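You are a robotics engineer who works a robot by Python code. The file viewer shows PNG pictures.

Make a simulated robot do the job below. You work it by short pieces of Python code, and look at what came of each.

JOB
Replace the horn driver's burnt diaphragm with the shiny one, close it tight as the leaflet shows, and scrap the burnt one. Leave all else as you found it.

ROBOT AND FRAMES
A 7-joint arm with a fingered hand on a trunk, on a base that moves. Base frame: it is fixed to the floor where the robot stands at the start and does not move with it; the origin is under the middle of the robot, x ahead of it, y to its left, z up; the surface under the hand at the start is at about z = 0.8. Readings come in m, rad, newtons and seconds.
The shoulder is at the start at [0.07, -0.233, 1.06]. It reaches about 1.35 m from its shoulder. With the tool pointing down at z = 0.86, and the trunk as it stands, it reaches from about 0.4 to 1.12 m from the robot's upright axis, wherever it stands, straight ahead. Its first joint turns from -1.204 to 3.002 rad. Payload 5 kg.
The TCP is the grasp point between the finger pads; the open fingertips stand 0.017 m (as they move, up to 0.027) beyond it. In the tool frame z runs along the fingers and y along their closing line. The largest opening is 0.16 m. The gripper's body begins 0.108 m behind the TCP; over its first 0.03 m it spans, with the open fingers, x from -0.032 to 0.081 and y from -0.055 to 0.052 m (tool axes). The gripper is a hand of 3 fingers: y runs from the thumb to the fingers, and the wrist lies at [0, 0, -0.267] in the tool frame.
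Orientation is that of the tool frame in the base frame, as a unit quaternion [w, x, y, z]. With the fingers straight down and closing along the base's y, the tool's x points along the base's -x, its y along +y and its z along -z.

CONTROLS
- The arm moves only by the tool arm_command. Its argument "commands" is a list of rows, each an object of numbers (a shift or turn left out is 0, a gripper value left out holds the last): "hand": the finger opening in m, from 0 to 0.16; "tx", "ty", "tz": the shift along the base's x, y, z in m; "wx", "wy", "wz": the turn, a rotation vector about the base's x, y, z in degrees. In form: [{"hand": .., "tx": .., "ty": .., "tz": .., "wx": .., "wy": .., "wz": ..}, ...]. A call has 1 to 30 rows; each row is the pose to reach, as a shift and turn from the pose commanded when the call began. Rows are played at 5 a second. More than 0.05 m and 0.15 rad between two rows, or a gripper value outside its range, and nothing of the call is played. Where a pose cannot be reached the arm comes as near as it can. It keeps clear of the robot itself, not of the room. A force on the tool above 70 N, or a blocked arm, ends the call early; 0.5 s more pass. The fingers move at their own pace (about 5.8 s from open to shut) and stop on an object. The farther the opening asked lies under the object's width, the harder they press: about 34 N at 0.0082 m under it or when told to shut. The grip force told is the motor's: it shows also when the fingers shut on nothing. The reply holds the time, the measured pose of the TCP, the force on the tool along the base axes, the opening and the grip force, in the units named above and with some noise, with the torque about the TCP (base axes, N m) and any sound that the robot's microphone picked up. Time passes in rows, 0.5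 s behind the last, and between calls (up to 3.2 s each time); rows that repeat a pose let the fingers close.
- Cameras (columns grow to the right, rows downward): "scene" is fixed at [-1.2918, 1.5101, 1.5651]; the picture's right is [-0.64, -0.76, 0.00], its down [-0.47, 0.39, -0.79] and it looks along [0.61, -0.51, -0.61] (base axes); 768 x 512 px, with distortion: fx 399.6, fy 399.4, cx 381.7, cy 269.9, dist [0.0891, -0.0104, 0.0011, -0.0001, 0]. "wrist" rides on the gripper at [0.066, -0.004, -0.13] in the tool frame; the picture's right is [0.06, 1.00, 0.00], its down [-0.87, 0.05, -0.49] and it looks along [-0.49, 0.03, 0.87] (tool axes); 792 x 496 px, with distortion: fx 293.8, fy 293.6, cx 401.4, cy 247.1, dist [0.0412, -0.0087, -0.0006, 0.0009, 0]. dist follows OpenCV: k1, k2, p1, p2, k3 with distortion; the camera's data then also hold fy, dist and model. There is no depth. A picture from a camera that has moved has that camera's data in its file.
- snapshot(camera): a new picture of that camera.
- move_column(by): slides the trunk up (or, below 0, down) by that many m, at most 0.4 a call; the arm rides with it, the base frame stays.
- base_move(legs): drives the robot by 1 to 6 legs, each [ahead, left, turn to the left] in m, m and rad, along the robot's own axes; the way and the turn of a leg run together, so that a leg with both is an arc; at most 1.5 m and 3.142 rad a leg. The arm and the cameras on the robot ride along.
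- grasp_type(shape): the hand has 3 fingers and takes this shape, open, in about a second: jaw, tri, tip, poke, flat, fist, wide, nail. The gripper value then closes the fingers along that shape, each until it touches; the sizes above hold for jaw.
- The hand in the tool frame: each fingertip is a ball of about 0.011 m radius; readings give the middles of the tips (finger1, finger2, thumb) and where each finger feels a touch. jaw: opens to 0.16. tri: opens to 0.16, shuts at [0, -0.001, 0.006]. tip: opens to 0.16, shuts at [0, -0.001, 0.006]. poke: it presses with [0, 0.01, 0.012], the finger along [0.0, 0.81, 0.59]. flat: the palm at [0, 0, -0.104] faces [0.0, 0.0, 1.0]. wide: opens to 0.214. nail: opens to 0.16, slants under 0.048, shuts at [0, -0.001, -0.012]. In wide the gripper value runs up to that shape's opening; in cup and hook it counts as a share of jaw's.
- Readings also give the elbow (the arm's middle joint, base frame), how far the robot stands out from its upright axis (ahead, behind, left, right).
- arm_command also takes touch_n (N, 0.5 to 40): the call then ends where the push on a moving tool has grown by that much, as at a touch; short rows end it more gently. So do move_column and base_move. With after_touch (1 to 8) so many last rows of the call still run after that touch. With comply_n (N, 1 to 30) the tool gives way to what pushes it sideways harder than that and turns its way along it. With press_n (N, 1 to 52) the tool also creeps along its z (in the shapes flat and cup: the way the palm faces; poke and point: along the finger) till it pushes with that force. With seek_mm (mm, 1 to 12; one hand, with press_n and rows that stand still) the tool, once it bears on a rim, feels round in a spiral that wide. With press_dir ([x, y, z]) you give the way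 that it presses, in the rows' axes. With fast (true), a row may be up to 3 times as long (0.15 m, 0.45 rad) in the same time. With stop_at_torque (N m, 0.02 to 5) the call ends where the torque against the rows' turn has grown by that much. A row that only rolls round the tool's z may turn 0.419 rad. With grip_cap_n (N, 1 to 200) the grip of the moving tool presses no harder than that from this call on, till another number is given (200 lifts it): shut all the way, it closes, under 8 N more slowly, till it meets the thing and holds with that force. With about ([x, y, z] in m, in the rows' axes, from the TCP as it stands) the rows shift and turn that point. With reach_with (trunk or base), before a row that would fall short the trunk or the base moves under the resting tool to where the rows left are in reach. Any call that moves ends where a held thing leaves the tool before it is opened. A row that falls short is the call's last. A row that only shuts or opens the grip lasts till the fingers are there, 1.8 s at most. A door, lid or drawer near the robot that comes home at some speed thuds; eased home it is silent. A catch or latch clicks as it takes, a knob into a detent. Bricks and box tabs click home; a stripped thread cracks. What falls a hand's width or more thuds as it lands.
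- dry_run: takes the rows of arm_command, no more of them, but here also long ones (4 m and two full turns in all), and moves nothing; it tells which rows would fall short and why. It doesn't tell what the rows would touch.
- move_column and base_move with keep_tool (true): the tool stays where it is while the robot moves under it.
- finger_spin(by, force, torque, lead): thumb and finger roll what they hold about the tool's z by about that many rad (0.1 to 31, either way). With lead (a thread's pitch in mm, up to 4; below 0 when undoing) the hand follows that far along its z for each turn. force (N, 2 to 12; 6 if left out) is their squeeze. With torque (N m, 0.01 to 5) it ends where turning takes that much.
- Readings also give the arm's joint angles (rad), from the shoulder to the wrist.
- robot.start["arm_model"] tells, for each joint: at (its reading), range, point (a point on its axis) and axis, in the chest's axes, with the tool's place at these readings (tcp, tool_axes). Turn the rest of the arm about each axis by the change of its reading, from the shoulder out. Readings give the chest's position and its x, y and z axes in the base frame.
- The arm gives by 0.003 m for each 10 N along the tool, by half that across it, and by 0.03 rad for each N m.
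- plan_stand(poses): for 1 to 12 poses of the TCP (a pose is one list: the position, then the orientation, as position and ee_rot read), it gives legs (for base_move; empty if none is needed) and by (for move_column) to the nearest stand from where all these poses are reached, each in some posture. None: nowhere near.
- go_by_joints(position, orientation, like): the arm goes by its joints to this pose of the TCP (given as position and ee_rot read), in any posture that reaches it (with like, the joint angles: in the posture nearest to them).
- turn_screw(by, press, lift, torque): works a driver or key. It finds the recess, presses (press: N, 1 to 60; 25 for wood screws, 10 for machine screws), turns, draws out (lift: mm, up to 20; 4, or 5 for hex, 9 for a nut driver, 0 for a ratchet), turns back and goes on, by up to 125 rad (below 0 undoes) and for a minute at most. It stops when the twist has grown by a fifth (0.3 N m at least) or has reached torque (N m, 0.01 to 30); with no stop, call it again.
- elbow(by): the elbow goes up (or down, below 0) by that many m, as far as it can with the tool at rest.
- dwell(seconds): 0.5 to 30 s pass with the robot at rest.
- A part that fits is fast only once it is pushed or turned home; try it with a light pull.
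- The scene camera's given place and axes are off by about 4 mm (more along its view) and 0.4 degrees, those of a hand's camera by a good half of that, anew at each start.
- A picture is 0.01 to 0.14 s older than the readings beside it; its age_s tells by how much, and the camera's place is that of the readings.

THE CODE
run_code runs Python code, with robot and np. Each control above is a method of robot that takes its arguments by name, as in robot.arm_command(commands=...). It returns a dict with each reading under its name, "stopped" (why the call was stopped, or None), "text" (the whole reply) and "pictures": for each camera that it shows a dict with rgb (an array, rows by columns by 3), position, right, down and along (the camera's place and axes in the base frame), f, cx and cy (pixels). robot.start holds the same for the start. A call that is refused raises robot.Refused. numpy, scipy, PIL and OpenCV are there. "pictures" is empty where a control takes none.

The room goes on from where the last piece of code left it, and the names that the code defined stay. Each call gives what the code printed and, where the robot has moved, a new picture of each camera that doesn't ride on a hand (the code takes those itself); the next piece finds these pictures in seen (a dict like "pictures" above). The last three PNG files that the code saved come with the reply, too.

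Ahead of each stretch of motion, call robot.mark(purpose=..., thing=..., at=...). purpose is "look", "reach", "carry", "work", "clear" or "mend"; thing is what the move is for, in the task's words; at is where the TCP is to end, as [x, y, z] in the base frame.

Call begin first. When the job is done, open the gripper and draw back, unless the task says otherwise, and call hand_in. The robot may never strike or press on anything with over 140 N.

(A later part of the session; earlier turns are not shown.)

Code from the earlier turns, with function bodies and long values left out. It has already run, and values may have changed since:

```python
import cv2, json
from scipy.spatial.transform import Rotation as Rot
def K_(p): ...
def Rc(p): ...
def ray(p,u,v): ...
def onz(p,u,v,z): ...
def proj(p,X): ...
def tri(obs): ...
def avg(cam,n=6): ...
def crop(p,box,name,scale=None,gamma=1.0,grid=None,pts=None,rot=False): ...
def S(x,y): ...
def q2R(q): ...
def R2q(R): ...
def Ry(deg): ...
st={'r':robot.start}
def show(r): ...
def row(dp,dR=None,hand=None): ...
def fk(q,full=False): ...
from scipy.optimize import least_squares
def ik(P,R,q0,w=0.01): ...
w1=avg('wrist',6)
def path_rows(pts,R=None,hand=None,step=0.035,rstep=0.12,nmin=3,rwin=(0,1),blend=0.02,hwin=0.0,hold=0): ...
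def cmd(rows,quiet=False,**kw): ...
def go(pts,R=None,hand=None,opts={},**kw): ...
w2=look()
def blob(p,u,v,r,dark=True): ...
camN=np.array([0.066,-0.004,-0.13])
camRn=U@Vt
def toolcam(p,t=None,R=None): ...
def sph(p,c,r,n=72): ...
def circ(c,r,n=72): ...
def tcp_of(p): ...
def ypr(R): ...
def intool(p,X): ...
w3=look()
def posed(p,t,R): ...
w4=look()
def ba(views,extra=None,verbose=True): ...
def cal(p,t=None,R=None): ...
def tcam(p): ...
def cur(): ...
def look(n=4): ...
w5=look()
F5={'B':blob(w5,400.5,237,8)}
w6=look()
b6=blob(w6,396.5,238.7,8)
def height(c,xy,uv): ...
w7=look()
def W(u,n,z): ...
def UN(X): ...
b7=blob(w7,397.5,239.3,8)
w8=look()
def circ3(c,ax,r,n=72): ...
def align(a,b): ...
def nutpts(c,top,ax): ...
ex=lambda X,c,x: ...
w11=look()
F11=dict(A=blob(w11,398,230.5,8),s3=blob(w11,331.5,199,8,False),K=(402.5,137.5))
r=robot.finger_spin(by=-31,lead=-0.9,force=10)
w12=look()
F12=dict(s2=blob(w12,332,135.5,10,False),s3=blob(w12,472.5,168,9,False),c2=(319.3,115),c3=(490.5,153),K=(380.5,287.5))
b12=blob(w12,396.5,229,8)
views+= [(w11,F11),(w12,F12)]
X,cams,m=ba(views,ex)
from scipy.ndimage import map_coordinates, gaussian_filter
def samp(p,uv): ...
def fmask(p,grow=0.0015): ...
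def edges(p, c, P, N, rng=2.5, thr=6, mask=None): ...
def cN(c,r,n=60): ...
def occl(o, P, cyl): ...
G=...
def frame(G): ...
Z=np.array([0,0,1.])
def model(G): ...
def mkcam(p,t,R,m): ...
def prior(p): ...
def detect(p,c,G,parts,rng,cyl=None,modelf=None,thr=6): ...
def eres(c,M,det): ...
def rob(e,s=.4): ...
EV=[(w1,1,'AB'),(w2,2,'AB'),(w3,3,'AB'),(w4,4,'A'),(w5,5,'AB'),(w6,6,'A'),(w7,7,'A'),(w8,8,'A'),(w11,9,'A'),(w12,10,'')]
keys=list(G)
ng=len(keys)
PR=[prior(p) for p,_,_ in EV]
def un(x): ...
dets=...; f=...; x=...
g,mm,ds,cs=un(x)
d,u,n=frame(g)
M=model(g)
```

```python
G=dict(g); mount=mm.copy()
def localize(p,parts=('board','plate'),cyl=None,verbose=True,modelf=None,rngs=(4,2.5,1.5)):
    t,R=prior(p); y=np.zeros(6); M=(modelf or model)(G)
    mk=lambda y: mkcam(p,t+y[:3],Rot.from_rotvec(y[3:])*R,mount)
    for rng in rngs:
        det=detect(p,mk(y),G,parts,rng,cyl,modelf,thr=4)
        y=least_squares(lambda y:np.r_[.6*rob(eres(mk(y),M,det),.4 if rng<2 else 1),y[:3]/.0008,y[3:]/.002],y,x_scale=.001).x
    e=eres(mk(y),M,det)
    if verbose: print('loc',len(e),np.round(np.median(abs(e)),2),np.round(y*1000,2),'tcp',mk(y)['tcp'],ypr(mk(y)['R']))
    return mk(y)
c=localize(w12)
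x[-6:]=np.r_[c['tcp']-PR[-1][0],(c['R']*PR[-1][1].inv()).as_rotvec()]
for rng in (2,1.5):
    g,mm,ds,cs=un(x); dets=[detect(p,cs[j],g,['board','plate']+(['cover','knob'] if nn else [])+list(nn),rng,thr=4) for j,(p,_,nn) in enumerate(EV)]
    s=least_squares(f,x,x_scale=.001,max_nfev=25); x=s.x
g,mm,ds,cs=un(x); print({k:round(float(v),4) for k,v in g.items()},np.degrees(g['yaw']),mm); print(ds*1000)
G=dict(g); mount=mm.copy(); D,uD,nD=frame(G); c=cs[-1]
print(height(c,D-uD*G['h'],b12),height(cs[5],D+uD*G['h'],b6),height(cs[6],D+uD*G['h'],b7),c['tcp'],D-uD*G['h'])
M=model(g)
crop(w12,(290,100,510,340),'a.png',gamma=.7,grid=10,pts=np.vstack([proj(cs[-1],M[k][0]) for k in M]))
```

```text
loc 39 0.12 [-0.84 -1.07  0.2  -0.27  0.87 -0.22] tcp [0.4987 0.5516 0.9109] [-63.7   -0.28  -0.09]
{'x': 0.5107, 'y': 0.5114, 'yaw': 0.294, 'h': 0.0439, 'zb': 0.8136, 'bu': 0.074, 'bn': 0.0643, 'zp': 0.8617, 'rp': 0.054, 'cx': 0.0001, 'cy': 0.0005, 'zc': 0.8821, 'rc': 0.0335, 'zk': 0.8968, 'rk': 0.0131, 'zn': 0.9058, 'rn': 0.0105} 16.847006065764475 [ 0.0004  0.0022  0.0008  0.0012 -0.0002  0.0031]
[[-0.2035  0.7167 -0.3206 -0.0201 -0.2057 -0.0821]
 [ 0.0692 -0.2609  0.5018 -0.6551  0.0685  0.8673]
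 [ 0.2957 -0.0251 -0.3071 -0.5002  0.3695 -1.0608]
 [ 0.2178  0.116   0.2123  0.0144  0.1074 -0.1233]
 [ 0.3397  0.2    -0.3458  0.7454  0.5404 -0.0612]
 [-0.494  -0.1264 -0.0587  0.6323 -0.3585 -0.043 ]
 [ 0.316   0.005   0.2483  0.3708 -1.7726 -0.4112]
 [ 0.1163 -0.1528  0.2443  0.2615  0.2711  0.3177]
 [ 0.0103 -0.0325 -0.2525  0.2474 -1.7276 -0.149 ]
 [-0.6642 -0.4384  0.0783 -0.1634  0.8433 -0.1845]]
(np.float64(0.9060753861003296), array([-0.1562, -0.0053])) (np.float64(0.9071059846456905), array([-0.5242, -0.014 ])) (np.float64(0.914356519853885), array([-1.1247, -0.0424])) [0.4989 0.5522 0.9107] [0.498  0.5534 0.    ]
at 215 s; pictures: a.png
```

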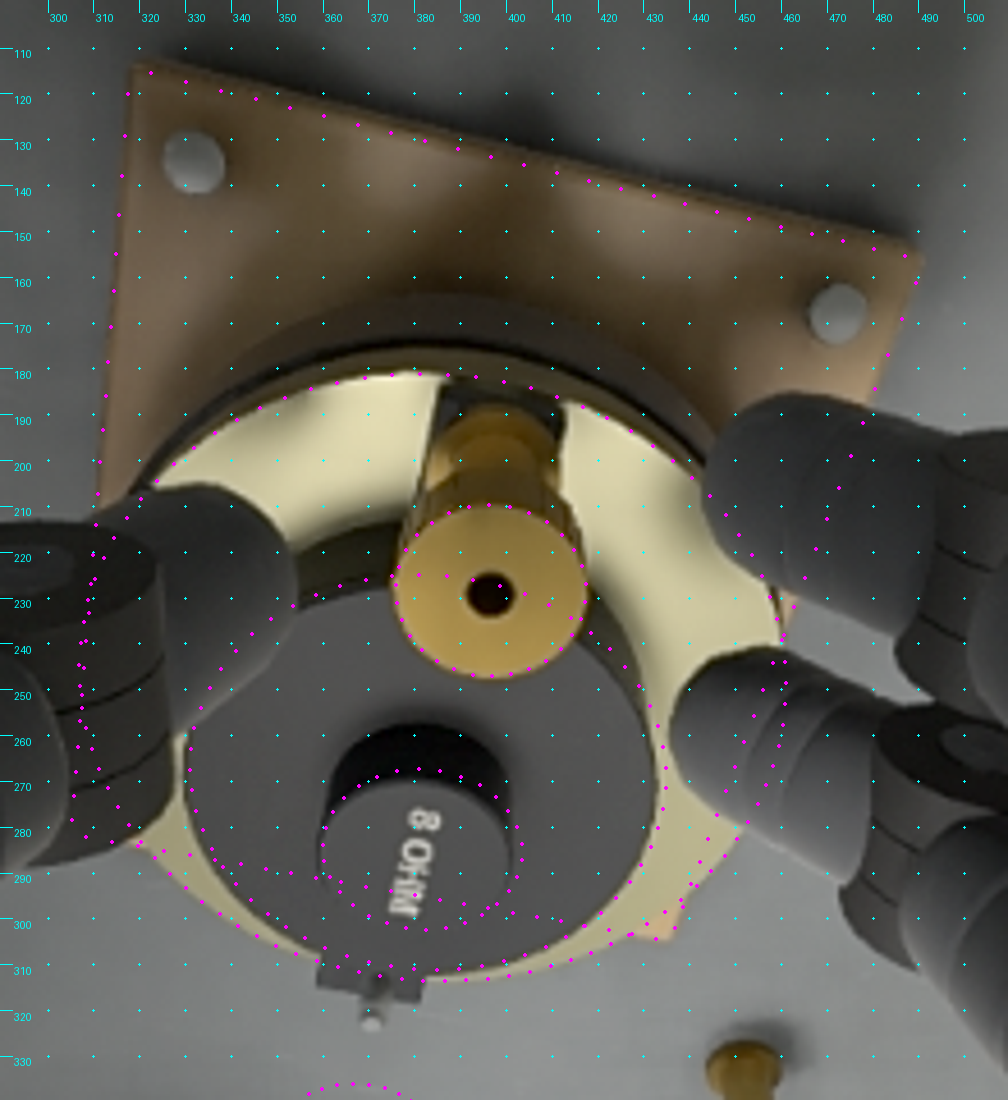

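```python
SA=D-uD*G['h']; SB=D+uD*G['h']
robot.mark(purpose='mend',thing='left thumb nut',at=[SA[0],SA[1],0.9037])
p0,Rr=c['tcp'],c['R']
up=np.array([SA[0],SA[1],.917])-p0
tilt=Ry(ypr(Rr)[0])*Rr.inv()
tot=-20-(ypr(Rr)[0]+360)
rows=[row(up*.6,None,.034),row(up,tilt,.034)]
w=np.array([.5]+[1]*14+[.5]); ang=np.cumsum(w)/w.sum()*tot
rows+=[row(up,Rot.from_euler('z',a,degrees=True)*tilt,.034) for a in ang]
Rf=Rot.from_euler('z',tot,degrees=True)*tilt
rows+=[row(up-[0,0,dz],Rf,.034) for dz in (.003,.007)]
print(robot.dry_run(commands=rows)['text'])
r=cmd(rows)
w13=look(); c=localize(w13)
b13=blob(w13,398,231,8); print(onz(tcam(w13),*b13,c['tcp'][2]-.9061))
M=model(G)
crop(w13,(200,50,600,400),'a.png',gamma=.7,grid=10,pts=np.vstack([proj(c,M[k][0]) for k in M]))
```

```text
would fall short: row 12, 13, 14, 15, 16, 17, 18, 19, 20 (row 12: joint 3, 7 at its end (1 is at the shoulder); short by 0.001 m and 2.374 rad; another posture of the arm reaches the last pose; with reach_with the robot looks for a place from which the rows are in reach)
fingertips at the last pose, as now bent (base frame): [[0.495, 0.59, 0.904], [0.523, 0.58, 0.904], [0.487, 0.524, 0.905]]
t 219.1 pos [0.4984, 0.5546, 0.91] ypr [-20.04  -0.09   0.13] F [0.0, 0.7, 0.0] M [-0.01, -0.03, -0.04] w 0.0343 g 0.1 stop None
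  tips [[0.0145, 0.0274, 0.0069], [-0.0142, 0.0271, 0.0065], [-0.0005, -0.0289, 0.0047]] q [2.147, 0.152, -1.937, 1.651, -1.255, 0.538, 2.532]
   {"joints allow a turn about the tool's z of": [0.524, -5.934]}
loc 74 0.12 [ 0.24 -0.11  0.97 -0.42  0.73  0.87] tcp [0.4981 0.5539 0.9109] [-20.06  -0.03  -0.04]
[ 0.     -0.0004  0.0048]
at 219 s; pictures: scene, a.png
```

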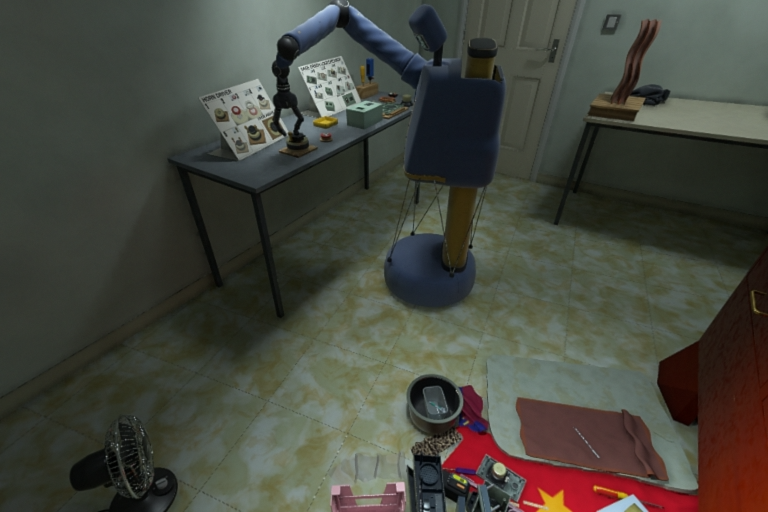

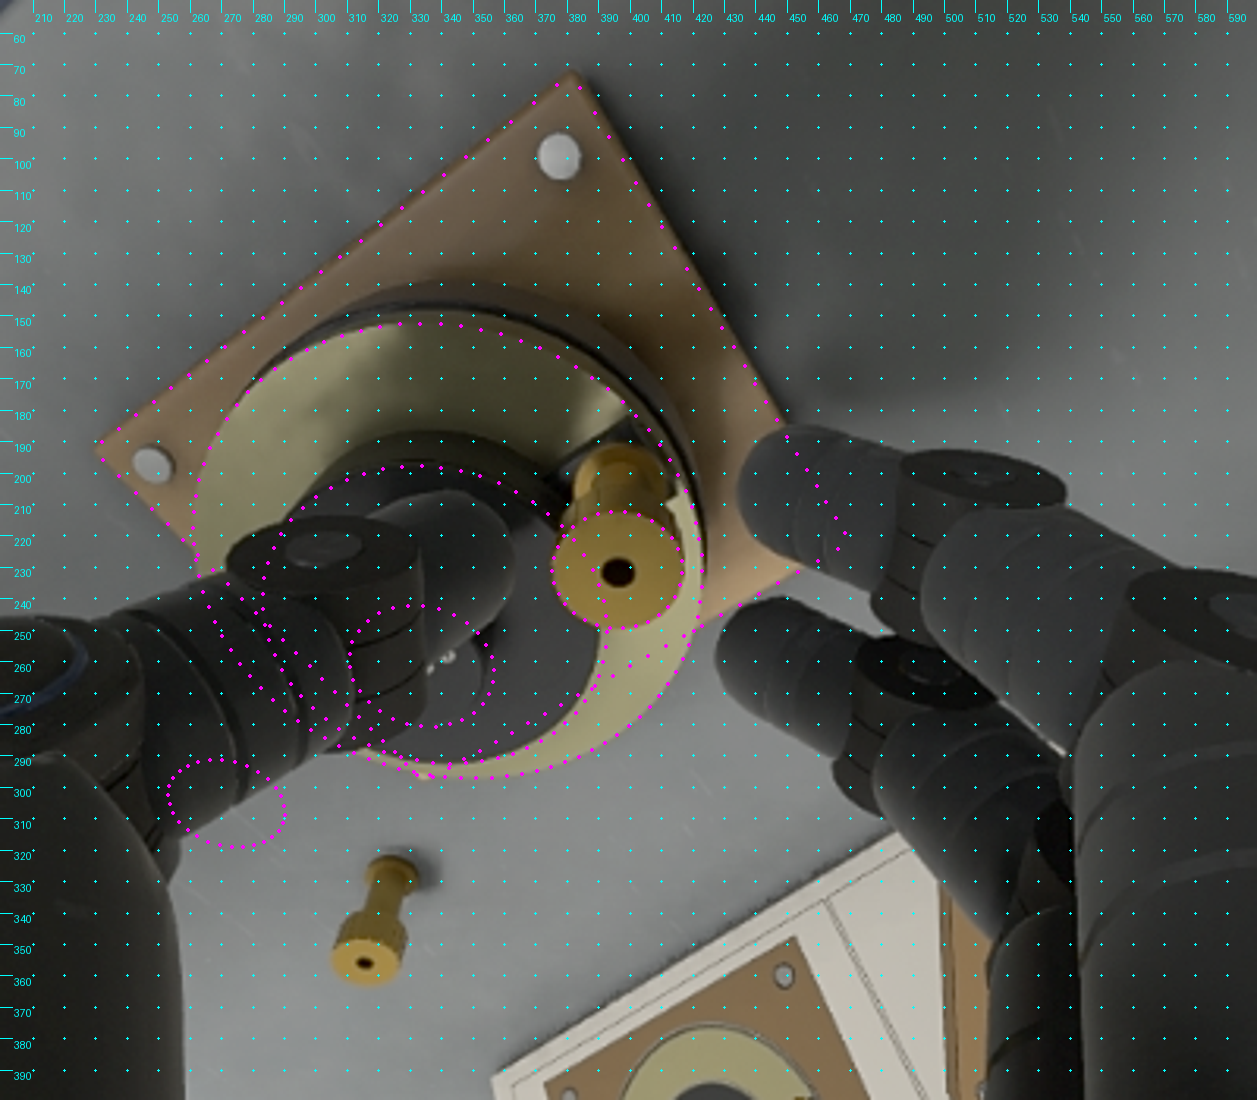

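```python
d=np.array([SA[0],SA[1],.9035])-c['tcp']
r=cmd([row(d*s) for s in (.55,1)])
robot.mark(purpose='work',thing='left thumb nut',at=[0.498,0.553,0.909])
r=robot.finger_spin(by=-31,lead=-0.8,force=10); st['r']=r; print(r['text'])
w14=look(); c=localize(w14)
b14=blob(w14,398,239,8); print(onz(tcam(w14),*b14,-.003),height(c,SA,b14))
crop(w14,(200,50,600,400),'a.png',gamma=.7,grid=10,pts=np.vstack([proj(c,M[k][0]) for k in M]))
```

```text
t 219.9 pos [0.4983, 0.5537, 0.9036] ypr [-19.92   0.02   0.11] F [0.6, -0.4, 0.2] M [-0.02, -0.02, 0.0] w 0.0343 g 0.1 stop None
  tips [[0.0145, 0.0274, 0.0069], [-0.0142, 0.0271, 0.0065], [-0.0005, -0.0289, 0.0047]] q [2.136, 0.154, -1.937, 1.656, -1.25, 0.527, 2.536]
   {"joints allow a turn about the tool's z of": [0.524, -5.934]}
t: 286.8
position: [0.4977, 0.5532, 0.9121]
ee_rot: [-0.007, 0.568, 0.823, 0.005]
force: [0.5, 0.4, -0.9]
moment: [0.03, -0.03, 0.01]
width: 0.008
grip_force: 10.2
shape: tip
fingertips: [[0.015, 0.0102, 0.0066], [-0.0149, 0.0101, 0.0059], [-0.0006, -0.019, 0.0052]]
touch: [[0.0089, 0.0052, 0.0062], [-0.0096, 0.0051, 0.0058], [-0.0009, -0.0096, 0.0043]]
joint angles: [2.213, 0.14, -2.026, 1.677, -1.133, 0.586, -2.847]
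elbow: [0.5843, 0.1273, 1.383]
trunk travel left (down, up): [-0.451, 0.489]
robot x, y, heading: [-0.0003, -0.0019, 0.697]
stands out: [0.806, 0.28, 0.28, 0.362]
chest position: [0.0057, 0.0012, 1.0606]
chest axes: [[0.7645, 0.6446, -0.0048], [-0.6446, 0.7645, 0.0017], [0.0048, 0.0018, 1.0]]
fingers rolled: -21.118
strokes: 7
stopped: it has come off its thread and is still held
loc 28 0.23 [0.21 0.28 0.69 0.03 0.09 0.38] tcp [0.4971 0.5531 0.9132] [-69.24   0.9   -0.1 ]
[ 0.0015 -0.0008 -0.003 ] (np.float64(0.9129225862393692), array([3.4629, 0.0591]))
at 287 s; pictures: scene, a.png
```

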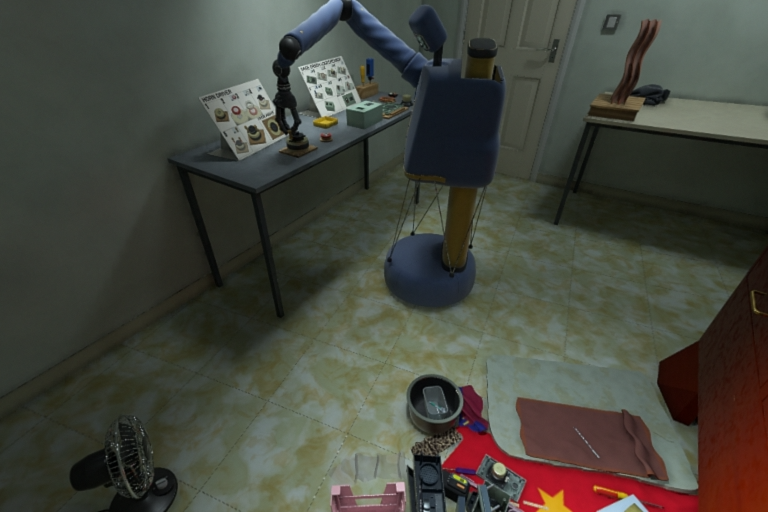

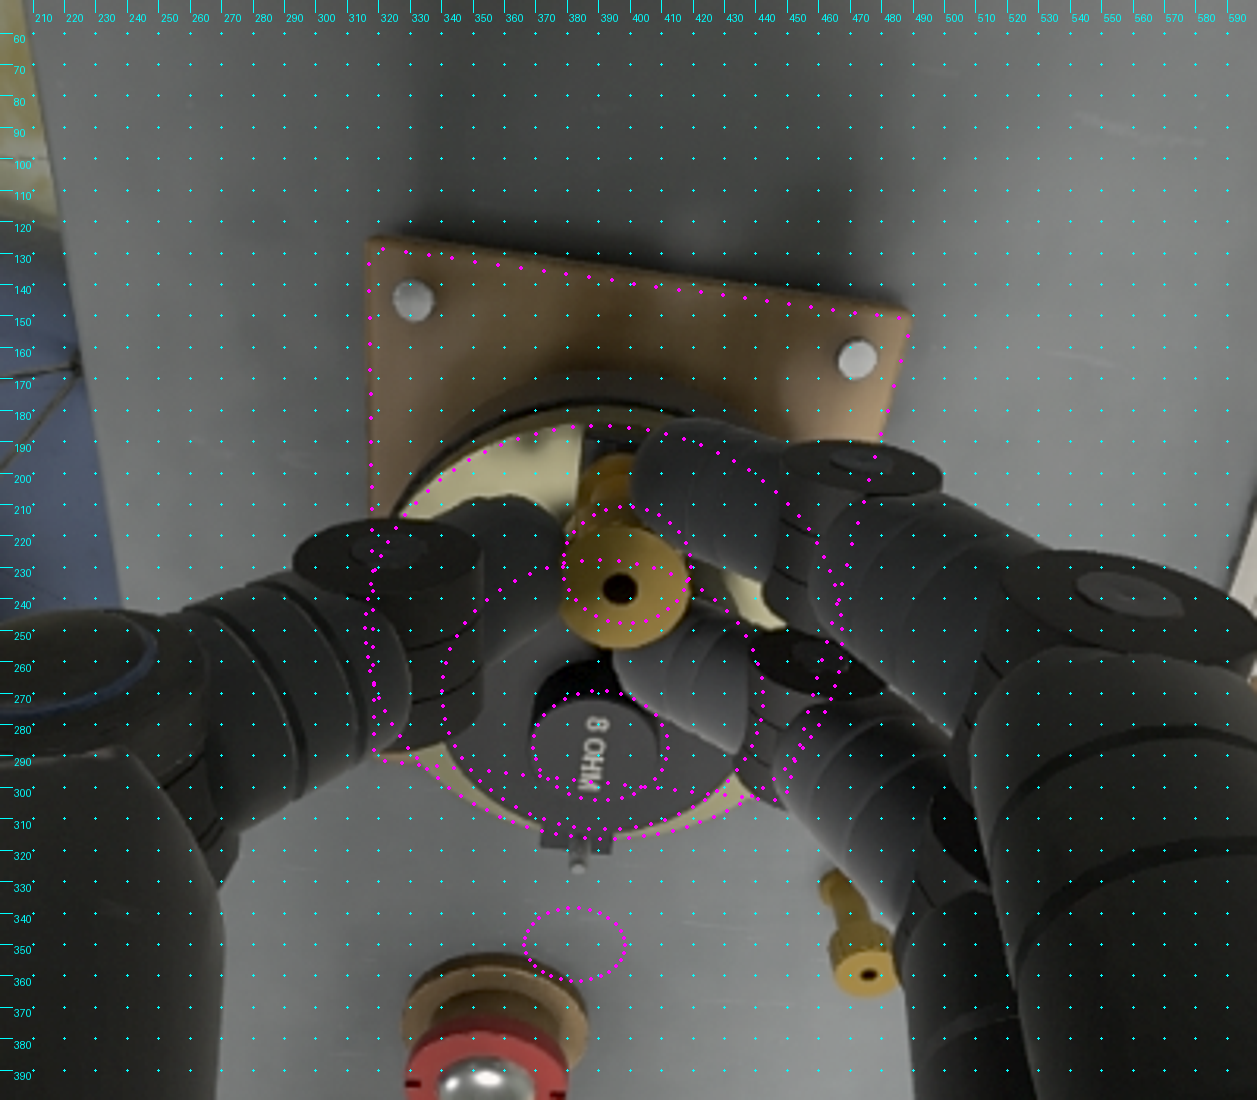

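```python
c12=cs[-1]
print([UN(onz(c12,u,v,.8)) for u,v in[(685,0),(590,222),(207,0),(227,240)]])
PA=W(-.125,.07,.844)
robot.mark(purpose='carry',thing='left thumb nut',at=[PA[0],PA[1],0.837])
p0,Rr=cur()
r=go([p0+[0,0,.035],W(-.125,.07,.935),PA],Ry(197),rwin=(.15,.92),blend=0.02,step=0.03,rstep=0.14,opts=dict(grip_cap_n=9))
w15=look(2); b15=blob(w15,*b14,8); top=onz(tcam(w15),*b15,-.001); print(b14,b15,top)
crop(w15,(340,170,460,275),'b.png',gamma=0.6,grid=10,pts=nutpts(tcam(w15),top,w15['R'].inv().apply([0,0,-1])))
if r['stopped'] is None and np.hypot(*(np.array(b15)-b14))<3:
    r=cmd([row([0,0,-d]) for d in np.arange(.0015,.0121,.0015)],touch_n=2.5)
    w16=look(); b16=blob(w16,*b15,8); top=onz(tcam(w16),*b16,-.001); print(top)
    crop(w16,(340,170,460,275),'a.png',gamma=0.6,grid=10,pts=nutpts(tcam(w16),top,w16['R'].inv().apply([0,0,-1])))
```

```text
[array([-0.1848,  0.1492,  0.8   ]), array([-0.0371,  0.1742,  0.8   ]), array([-0.1205, -0.139 ,  0.8   ]), array([ 0.0529, -0.1393,  0.8   ])]
t 291.6 pos [0.542, 0.6523, 0.8427] ypr [-163.09   -0.45   -0.07] F [0.0, -0.2, -1.3] M [0.0, 0.01, -0.03] w 0.0078 g 9.7 stop None
  tips [[0.015, 0.0102, 0.0066], [-0.0153, 0.0112, 0.006], [-0.0006, -0.019, 0.0052]] q [2.039, -0.003, -2.046, 1.337, -1.213, 0.564, -1.408]
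   {'touch': [[0.009, 0.0051, 0.0063], [-0.0088, 0.005, 0.0062], [-0.0012, -0.0099, 0.0058]], "joints allow a turn about the tool's z of": [4.538, -1.92]}
(np.float64(395.2948263542434), np.float64(235.9666321480441)) (np.float64(397.7214234313048), np.float64(237.15250243399979)) [-0.0001  0.0005 -0.001 ]
t 293.5 pos [0.5419, 0.6514, 0.8367] ypr [-162.98   -0.55   -0.2 ] F [-0.9, -0.4, 1.0] M [0.02, -0.01, 0.02] w 0.0078 g 9.4 stop stopped in row 7: the force on the tool changed by as much as was asked; the commanded pose now lies on the row's line, as far along as the tool got
  tips [[0.015, 0.0102, 0.0066], [-0.015, 0.0106, 0.0065], [-0.0006, -0.019, 0.0052]] q [2.032, -0.002, -2.047, 1.339, -1.21, 0.557, -1.407]
   {'touch': [[0.009, 0.0045, 0.0063], [-0.0093, 0.0056, 0.0063], [-0.0017, -0.0101, 0.005]], "joints allow a turn about the tool's z of": [4.538, -1.92], 'stopped in row 7': "the force on the tool changed by as much as was asked; the commanded pose now lies on the row's line, as far along as the tool got"}
[-0.0002  0.     -0.001 ]
at 293 s; pictures: scene, b.png, a.png
```

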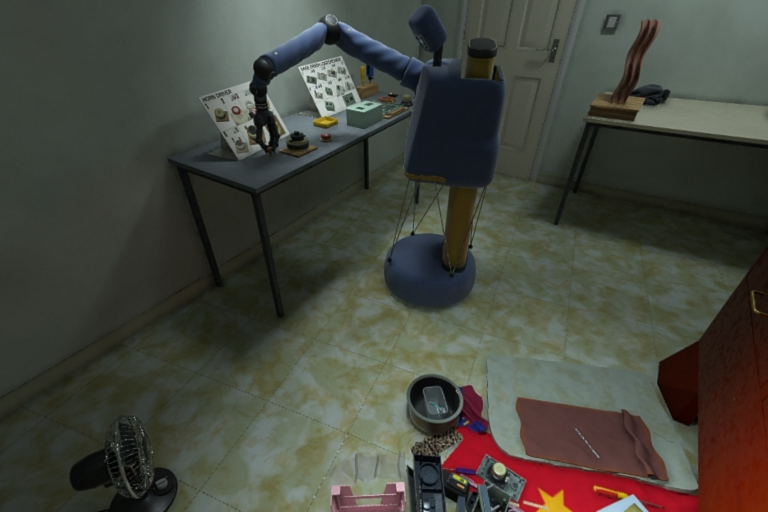

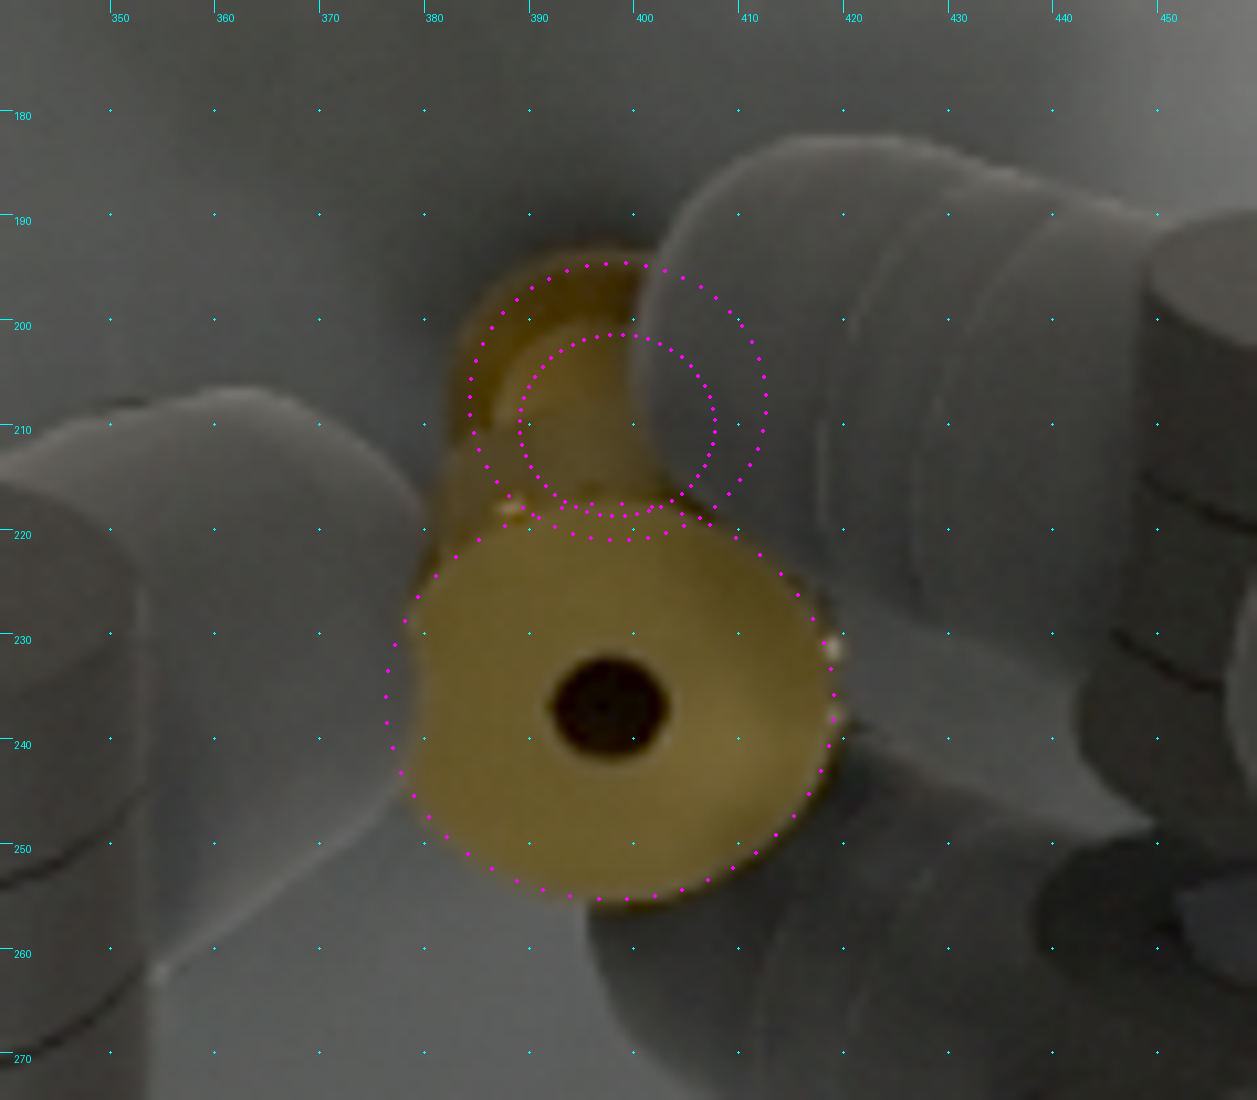

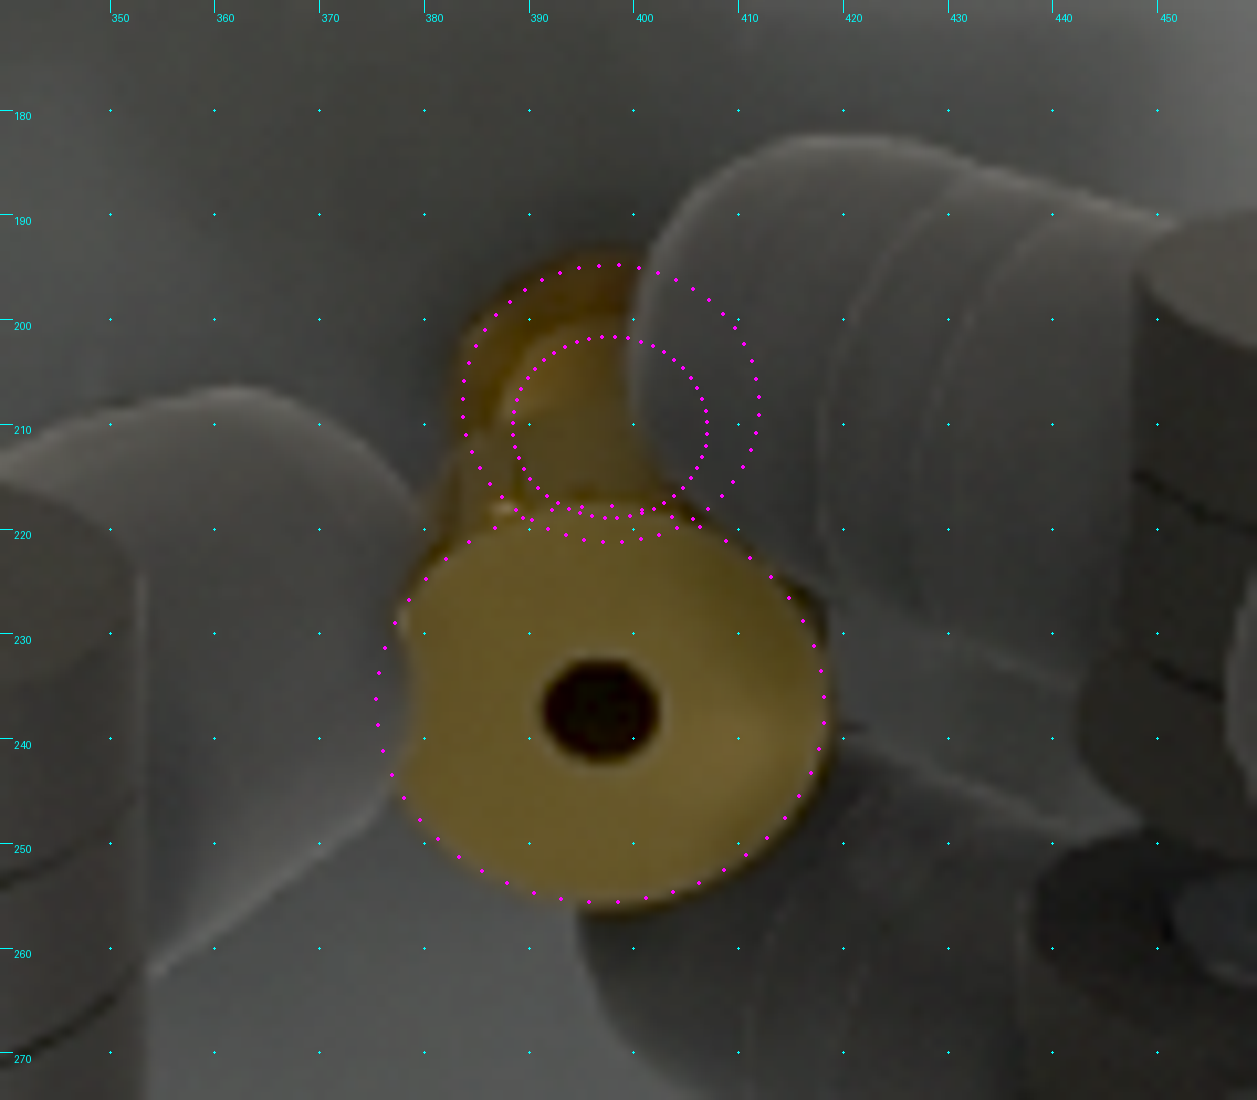

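```python
robot.mark(purpose='clear',thing='left thumb nut',at=[0.542,0.652,0.88])
r=cmd([row([0,0,0],hand=.034)],quiet=True)
w17=look(); c=cal(w17); b17=blob(w17,*b16,8); NA=onz(c,*b17,.838); print(b17,NA,w17['tcp'])
assert np.hypot(*(np.array(b17)-b16))<5
robot.mark(purpose='reach',thing='cover of the horn driver',at=[D[0],D[1],0.882])
p0,Rr=cur()
r=go([[p0[0],p0[1],.945],W(0,0,.945),W(0,0,.908)],Ry(107),hand=.086,hwin=.1,rwin=(.15,.9),blend=0.04,step=0.035,rstep=0.13)
cyl0=[(D[0],D[1],G['rp']+.002,G['zb']+.001,G['zp']-.0002)]
cylC=cyl0+[(D[0],D[1],G['rc']+.002,G['zp'],G['zc']-.0002)]+[(*(D+s*uD*G['h'])[:2],.0135,G['zp'],G['zp']+.012) for s in(1,-1)]
w18=look(); c=localize(w18,cyl=cylC); w18['c']=c
crop(w18,(250,70,550,330),'a.png',gamma=.7,grid=10,pts=np.vstack([proj(c,M[k][0]) for k in ('board','plate','cover','knob')]))
```

```text
(np.float64(396.31709119458907), np.float64(237.4604756719306)) [0.5414 0.6518 0.838 ] [0.5415 0.6516 0.8366]
t 299.9 pos [0.5121, 0.5101, 0.9092] ypr [106.99   0.34   0.46] F [-0.2, -0.6, 0.3] M [0.01, 0.0, -0.02] w 0.0856 g 0.1 stop None
  tips [[0.0154, 0.0536, 0.0057], [-0.0147, 0.0529, 0.0076], [-0.0004, -0.0552, 0.0047]] q [2.176, 0.222, -1.965, 1.744, -1.227, 0.543, 0.33]
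   {"joints allow a turn about the tool's z of": [2.618, -3.665]}
loc 108 0.18 [-0.54  0.94 -0.21 -0.58 -0.97  0.81] tcp [0.5113 0.5112 0.909 ] [107.13   0.28   0.24]
at 300 s; pictures: scene, a.png
```

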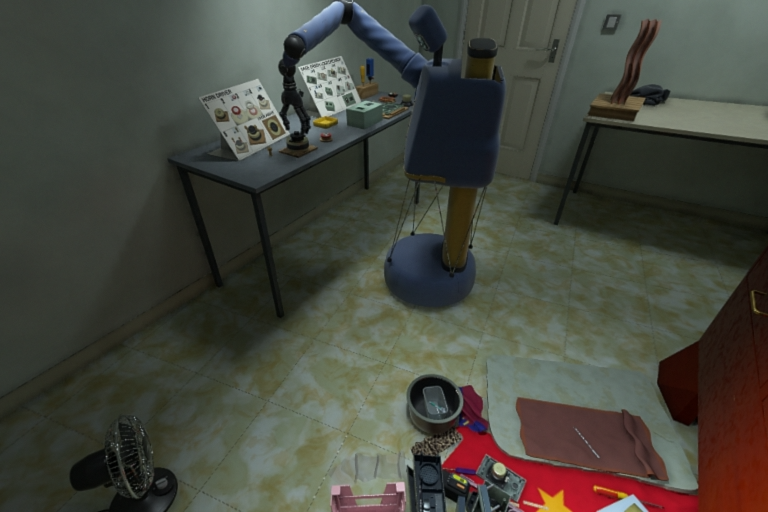

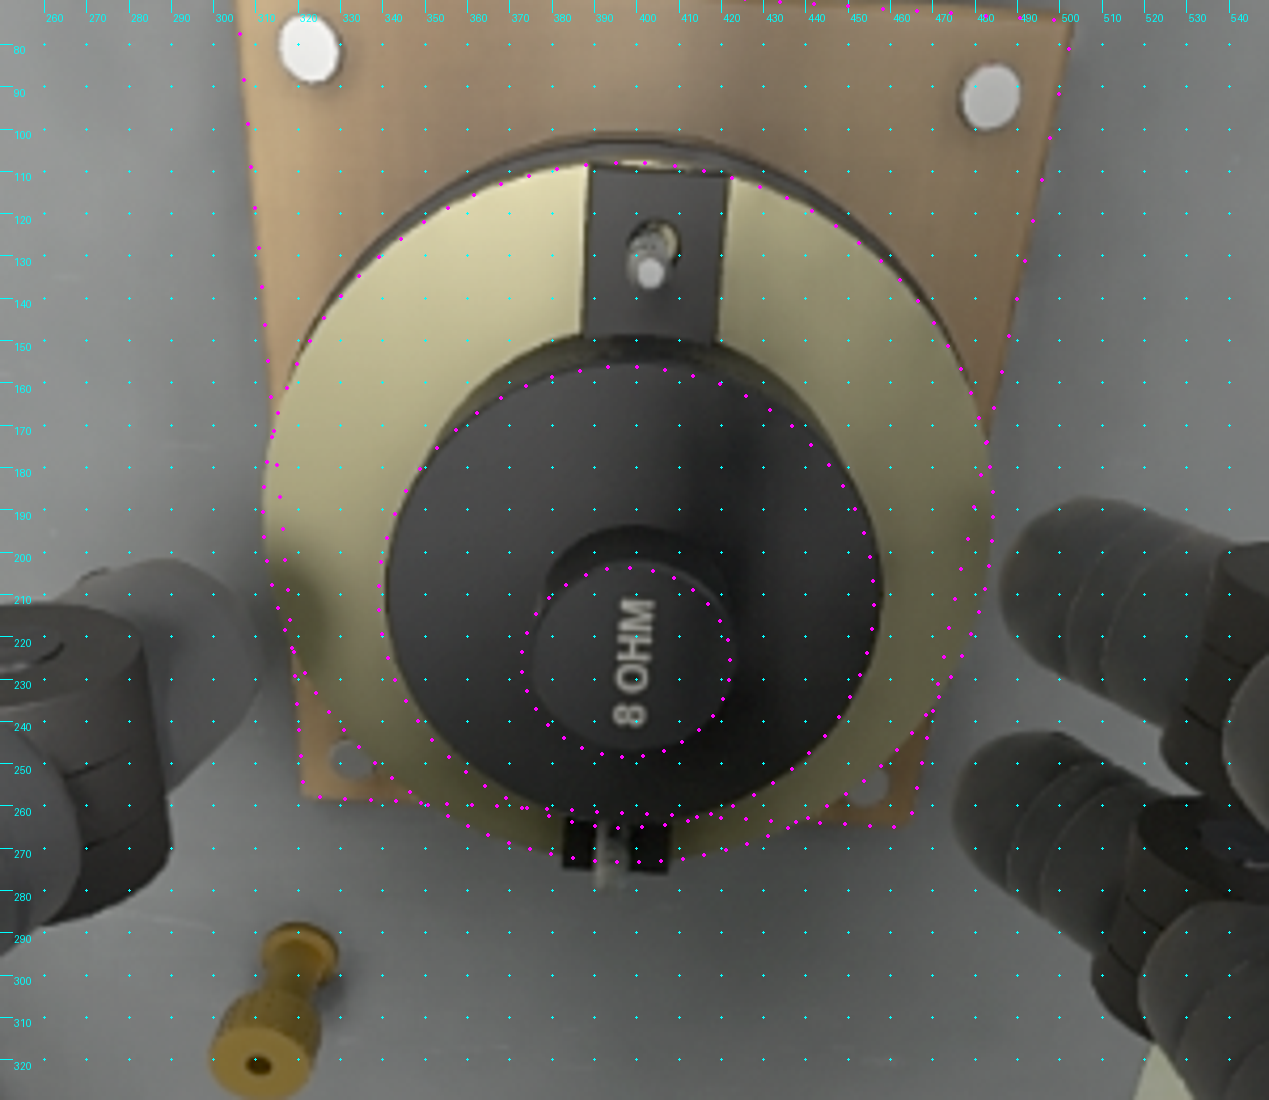

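```python
def fitcirc(p,c,c0,r,free='xy',rngs=(3,1.5),sel=None,thr=5,n=90,allside=False,mask=True):
    if 'mk' not in p: p['mk']=fmask(p)
    v=np.r_[c0,r].astype(float); idx=['xyzr'.index(k) for k in free]
    for rng in rngs:
        P,N=cN(v[:3],v[3],n); i,uv,n2=edges(p,c,P,N,rng,thr,p['mk'] if mask else None)
        side=((proj(c,P[i]-Z*.008)-proj(c,P[i]))*n2).sum(1); ok=(side<.3)|(side>3.5)|allside
        if sel is not None: ok&=sel(P[i],N[i],uv)
        i,uv,n2=i[ok],uv[ok],n2[ok]
        def ff(y):
            w=v.copy(); w[idx]=y; return ((proj(c,cN(w[:3],w[3],n)[0][i])-uv)*n2).sum(1)
        v[idx]=least_squares(lambda y:rob(ff(y),.5 if rng<2 else 1),v[idx],x_scale=.001).x
    print('fit',len(i),np.round(np.median(abs(ff(v[idx]))),2),v); return v
cv=fitcirc(w18,c,W(0,0,G['zc']),G['rc']); print(UN(cv[:3]))
YD=np.degrees(G['yaw'])+90
def rel(c,P,R=None,n=3,hand=None,smooth=True):
    d=np.array(P)-c['tcp']; rv=(R*c['R'].inv()).as_rotvec() if R is not None else np.zeros(3)
    ts=np.arange(1,n+1)/n; ss=ts*ts*(3-2*ts) if smooth else ts
    return [row([*(d[:2]*min(1,2*s)),d[2]*s],Rot.from_rotvec(rv*min(1,2*s)),hand) for s in ss]
r=cmd(rel(c,[cv[0]+.0004,cv[1],.8815],Ry(YD),4))
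w19=look(); c=localize(w19,cyl=cylC); w19['c']=c
crop(w19,(250,60,550,330),'a.png',gamma=.7,grid=10,pts=np.vstack([proj(c,M[k][0]) for k in ('board','plate')]))
if np.linalg.norm(c['tcp']-[cv[0],cv[1],.8815])<.002:
    r=cmd([row([0,0,0],hand=.05)]*3,grip_cap_n=12)
    w20=look(); c=localize(w20,cyl=cylC); w20['c']=c
    cv=fitcirc(w20,c,W(0,0,G['zc']),G['rc']); print(UN(cv[:3]))
    crop(w20,(250,60,550,330),'a.png',gamma=.7,grid=10,pts=np.vstack([proj(c,M[k][0]) for k in ('board','plate')]))
```

```text
fit 60 0.13 [0.5102 0.5106 0.8821 0.0335]
[ 0.0006 -0.0007  0.8821]
t 301.1 pos [0.5118, 0.5117, 0.8818] ypr [106.99   0.     0.  ] F [0.1, -0.5, -0.5] M [0.02, 0.01, -0.04] w 0.0856 g 0.1 stop None
  tips [[0.0154, 0.0536, 0.0057], [-0.0147, 0.0529, 0.0076], [-0.0004, -0.0552, 0.0047]] q [2.154, 0.22, -1.981, 1.763, -1.197, 0.501, 0.353]
   {"joints allow a turn about the tool's z of": [2.618, -3.665]}
loc 95 0.27 [ 0.03  0.45 -0.44  0.69  0.5   0.39] tcp [0.511  0.5122 0.8813] [107.01  -0.13  -0.01]
t 302.5 pos [0.5118, 0.5117, 0.8815] ypr [106.99   0.     0.  ] F [0.8, 0.8, 0.1] M [0.01, -0.03, 0.0] w 0.0595 g 12.3 stop None
  tips [[0.0149, 0.0397, 0.0053], [-0.0147, 0.0404, 0.0063], [-0.0004, -0.0424, 0.0045]] q [2.154, 0.22, -1.981, 1.765, -1.196, 0.501, 0.353]
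   {'mean force': [0.51, 0.2, 0.03], 'touch': [[0.013, 0.0321, 0.0061], [-0.0123, 0.0317, 0.0058], [-0.0005, -0.0324, 0.0052]], "joints allow a turn about the tool's z of": [2.618, -3.665]}
loc 80 0.26 [ 0.02  0.41 -0.47  0.45  0.74  0.22] tcp [0.511  0.5121 0.881 ] [107.02  -0.12  -0.01]
fit 51 0.2 [0.5102 0.5114 0.8821 0.0335]
[-0.0002 -0.0005  0.8821]
at 303 s; pictures: scene, a.png
```

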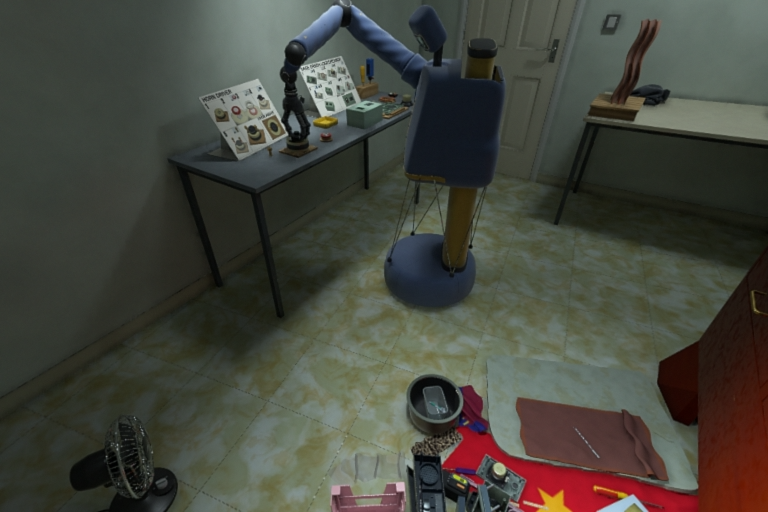

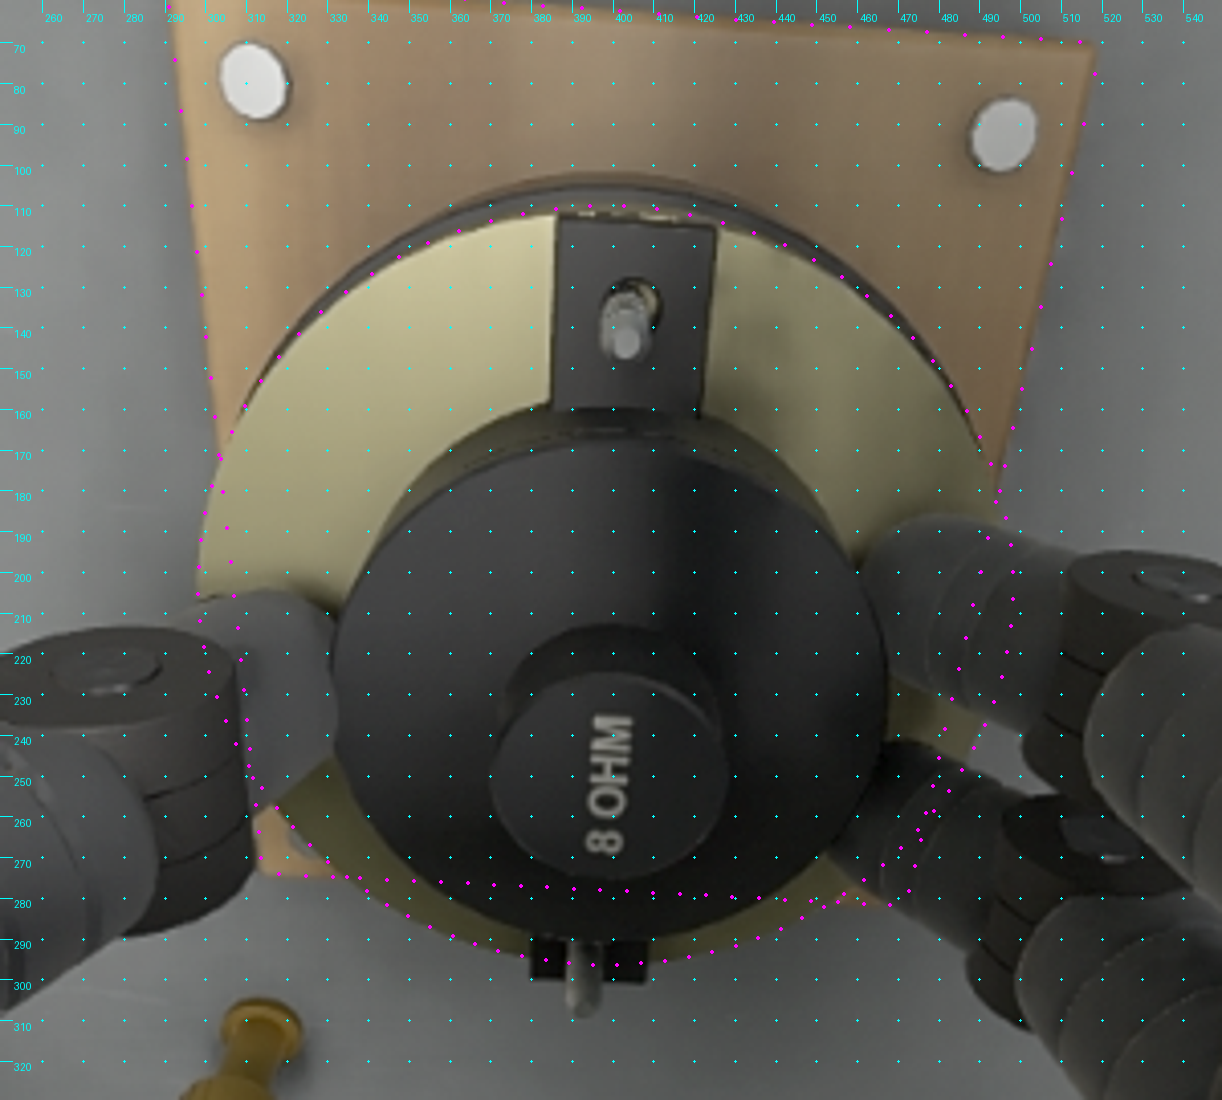

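```python
PC=W(-.17,-.045,.828)
robot.mark(purpose='carry',thing='cover of the horn driver',at=[PC[0],PC[1],0.82])
p0,Rr=cur()
print(robot.dry_run(commands=[row(PC+[0,0,.09]-p0),row(PC-[0,0,.01]-p0)])['text'])
r=cmd([row([0,0,d]) for d in (.002,.006,.011,.016,.021)],touch_n=7)
w21=look(2); c=localize(w21,cyl=cylC); w21['c']=c
crop(w21,(250,60,550,330),'b.png',gamma=.7,grid=10)
if r['stopped'] is None:
    p0,Rr=cur()
    r=go([p0+[0,0,.03],W(-.17,-.045,.93),PC],Ry(YD),blend=0.02,step=0.035)
    w22=look()
    crop(w22,(0,0,792,496),'a.png',scale=2,gamma=.7,grid=50)
```

```text
every row is in reach
fingertips at the last pose, as now bent (base frame): [[0.385, 0.634, 0.812], [0.376, 0.663, 0.811], [0.459, 0.673, 0.813]]
t 303.9 pos [0.5103, 0.5119, 0.9015] ypr [107.09   0.     0.  ] F [0.7, 0.2, -0.1] M [-0.01, 0.0, 0.05] w 0.0592 g 12.0 stop None
  tips [[0.0149, 0.0397, 0.0053], [-0.0147, 0.0404, 0.0063], [0.0005, -0.0418, 0.0053]] q [2.173, 0.222, -1.969, 1.754, -1.215, 0.525, 0.34]
   {'touch': [[0.0132, 0.0325, 0.0057], [-0.013, 0.0325, 0.0061], [0.0002, -0.033, 0.005]], "joints allow a turn about the tool's z of": [2.618, -3.665]}
loc 67 0.28 [ 0.46  0.08 -0.49  1.79 -0.19  0.39] tcp [0.5107 0.5117 0.9018] [107.1   -0.2   -0.17]
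t 307.0 pos [0.4196, 0.661, 0.8276] ypr [106.67   0.14   0.18] F [0.4, 0.5, -0.6] M [-0.03, 0.02, -0.02] w 0.0591 g 12.3 stop None
  tips [[0.0149, 0.0397, 0.0053], [-0.0147, 0.0404, 0.0063], [0.0005, -0.0418, 0.0053]] q [2.046, -0.084, -1.976, 1.454, -1.183, 0.52, 0.382]
   {'touch': [[0.0132, 0.0323, 0.0063], [-0.0133, 0.0319, 0.0052], [-0.0004, -0.0331, 0.0052]], "joints allow a turn about the tool's z of": [2.618, -2.967]}
at 307 s; pictures: scene, b.png, a.png
```

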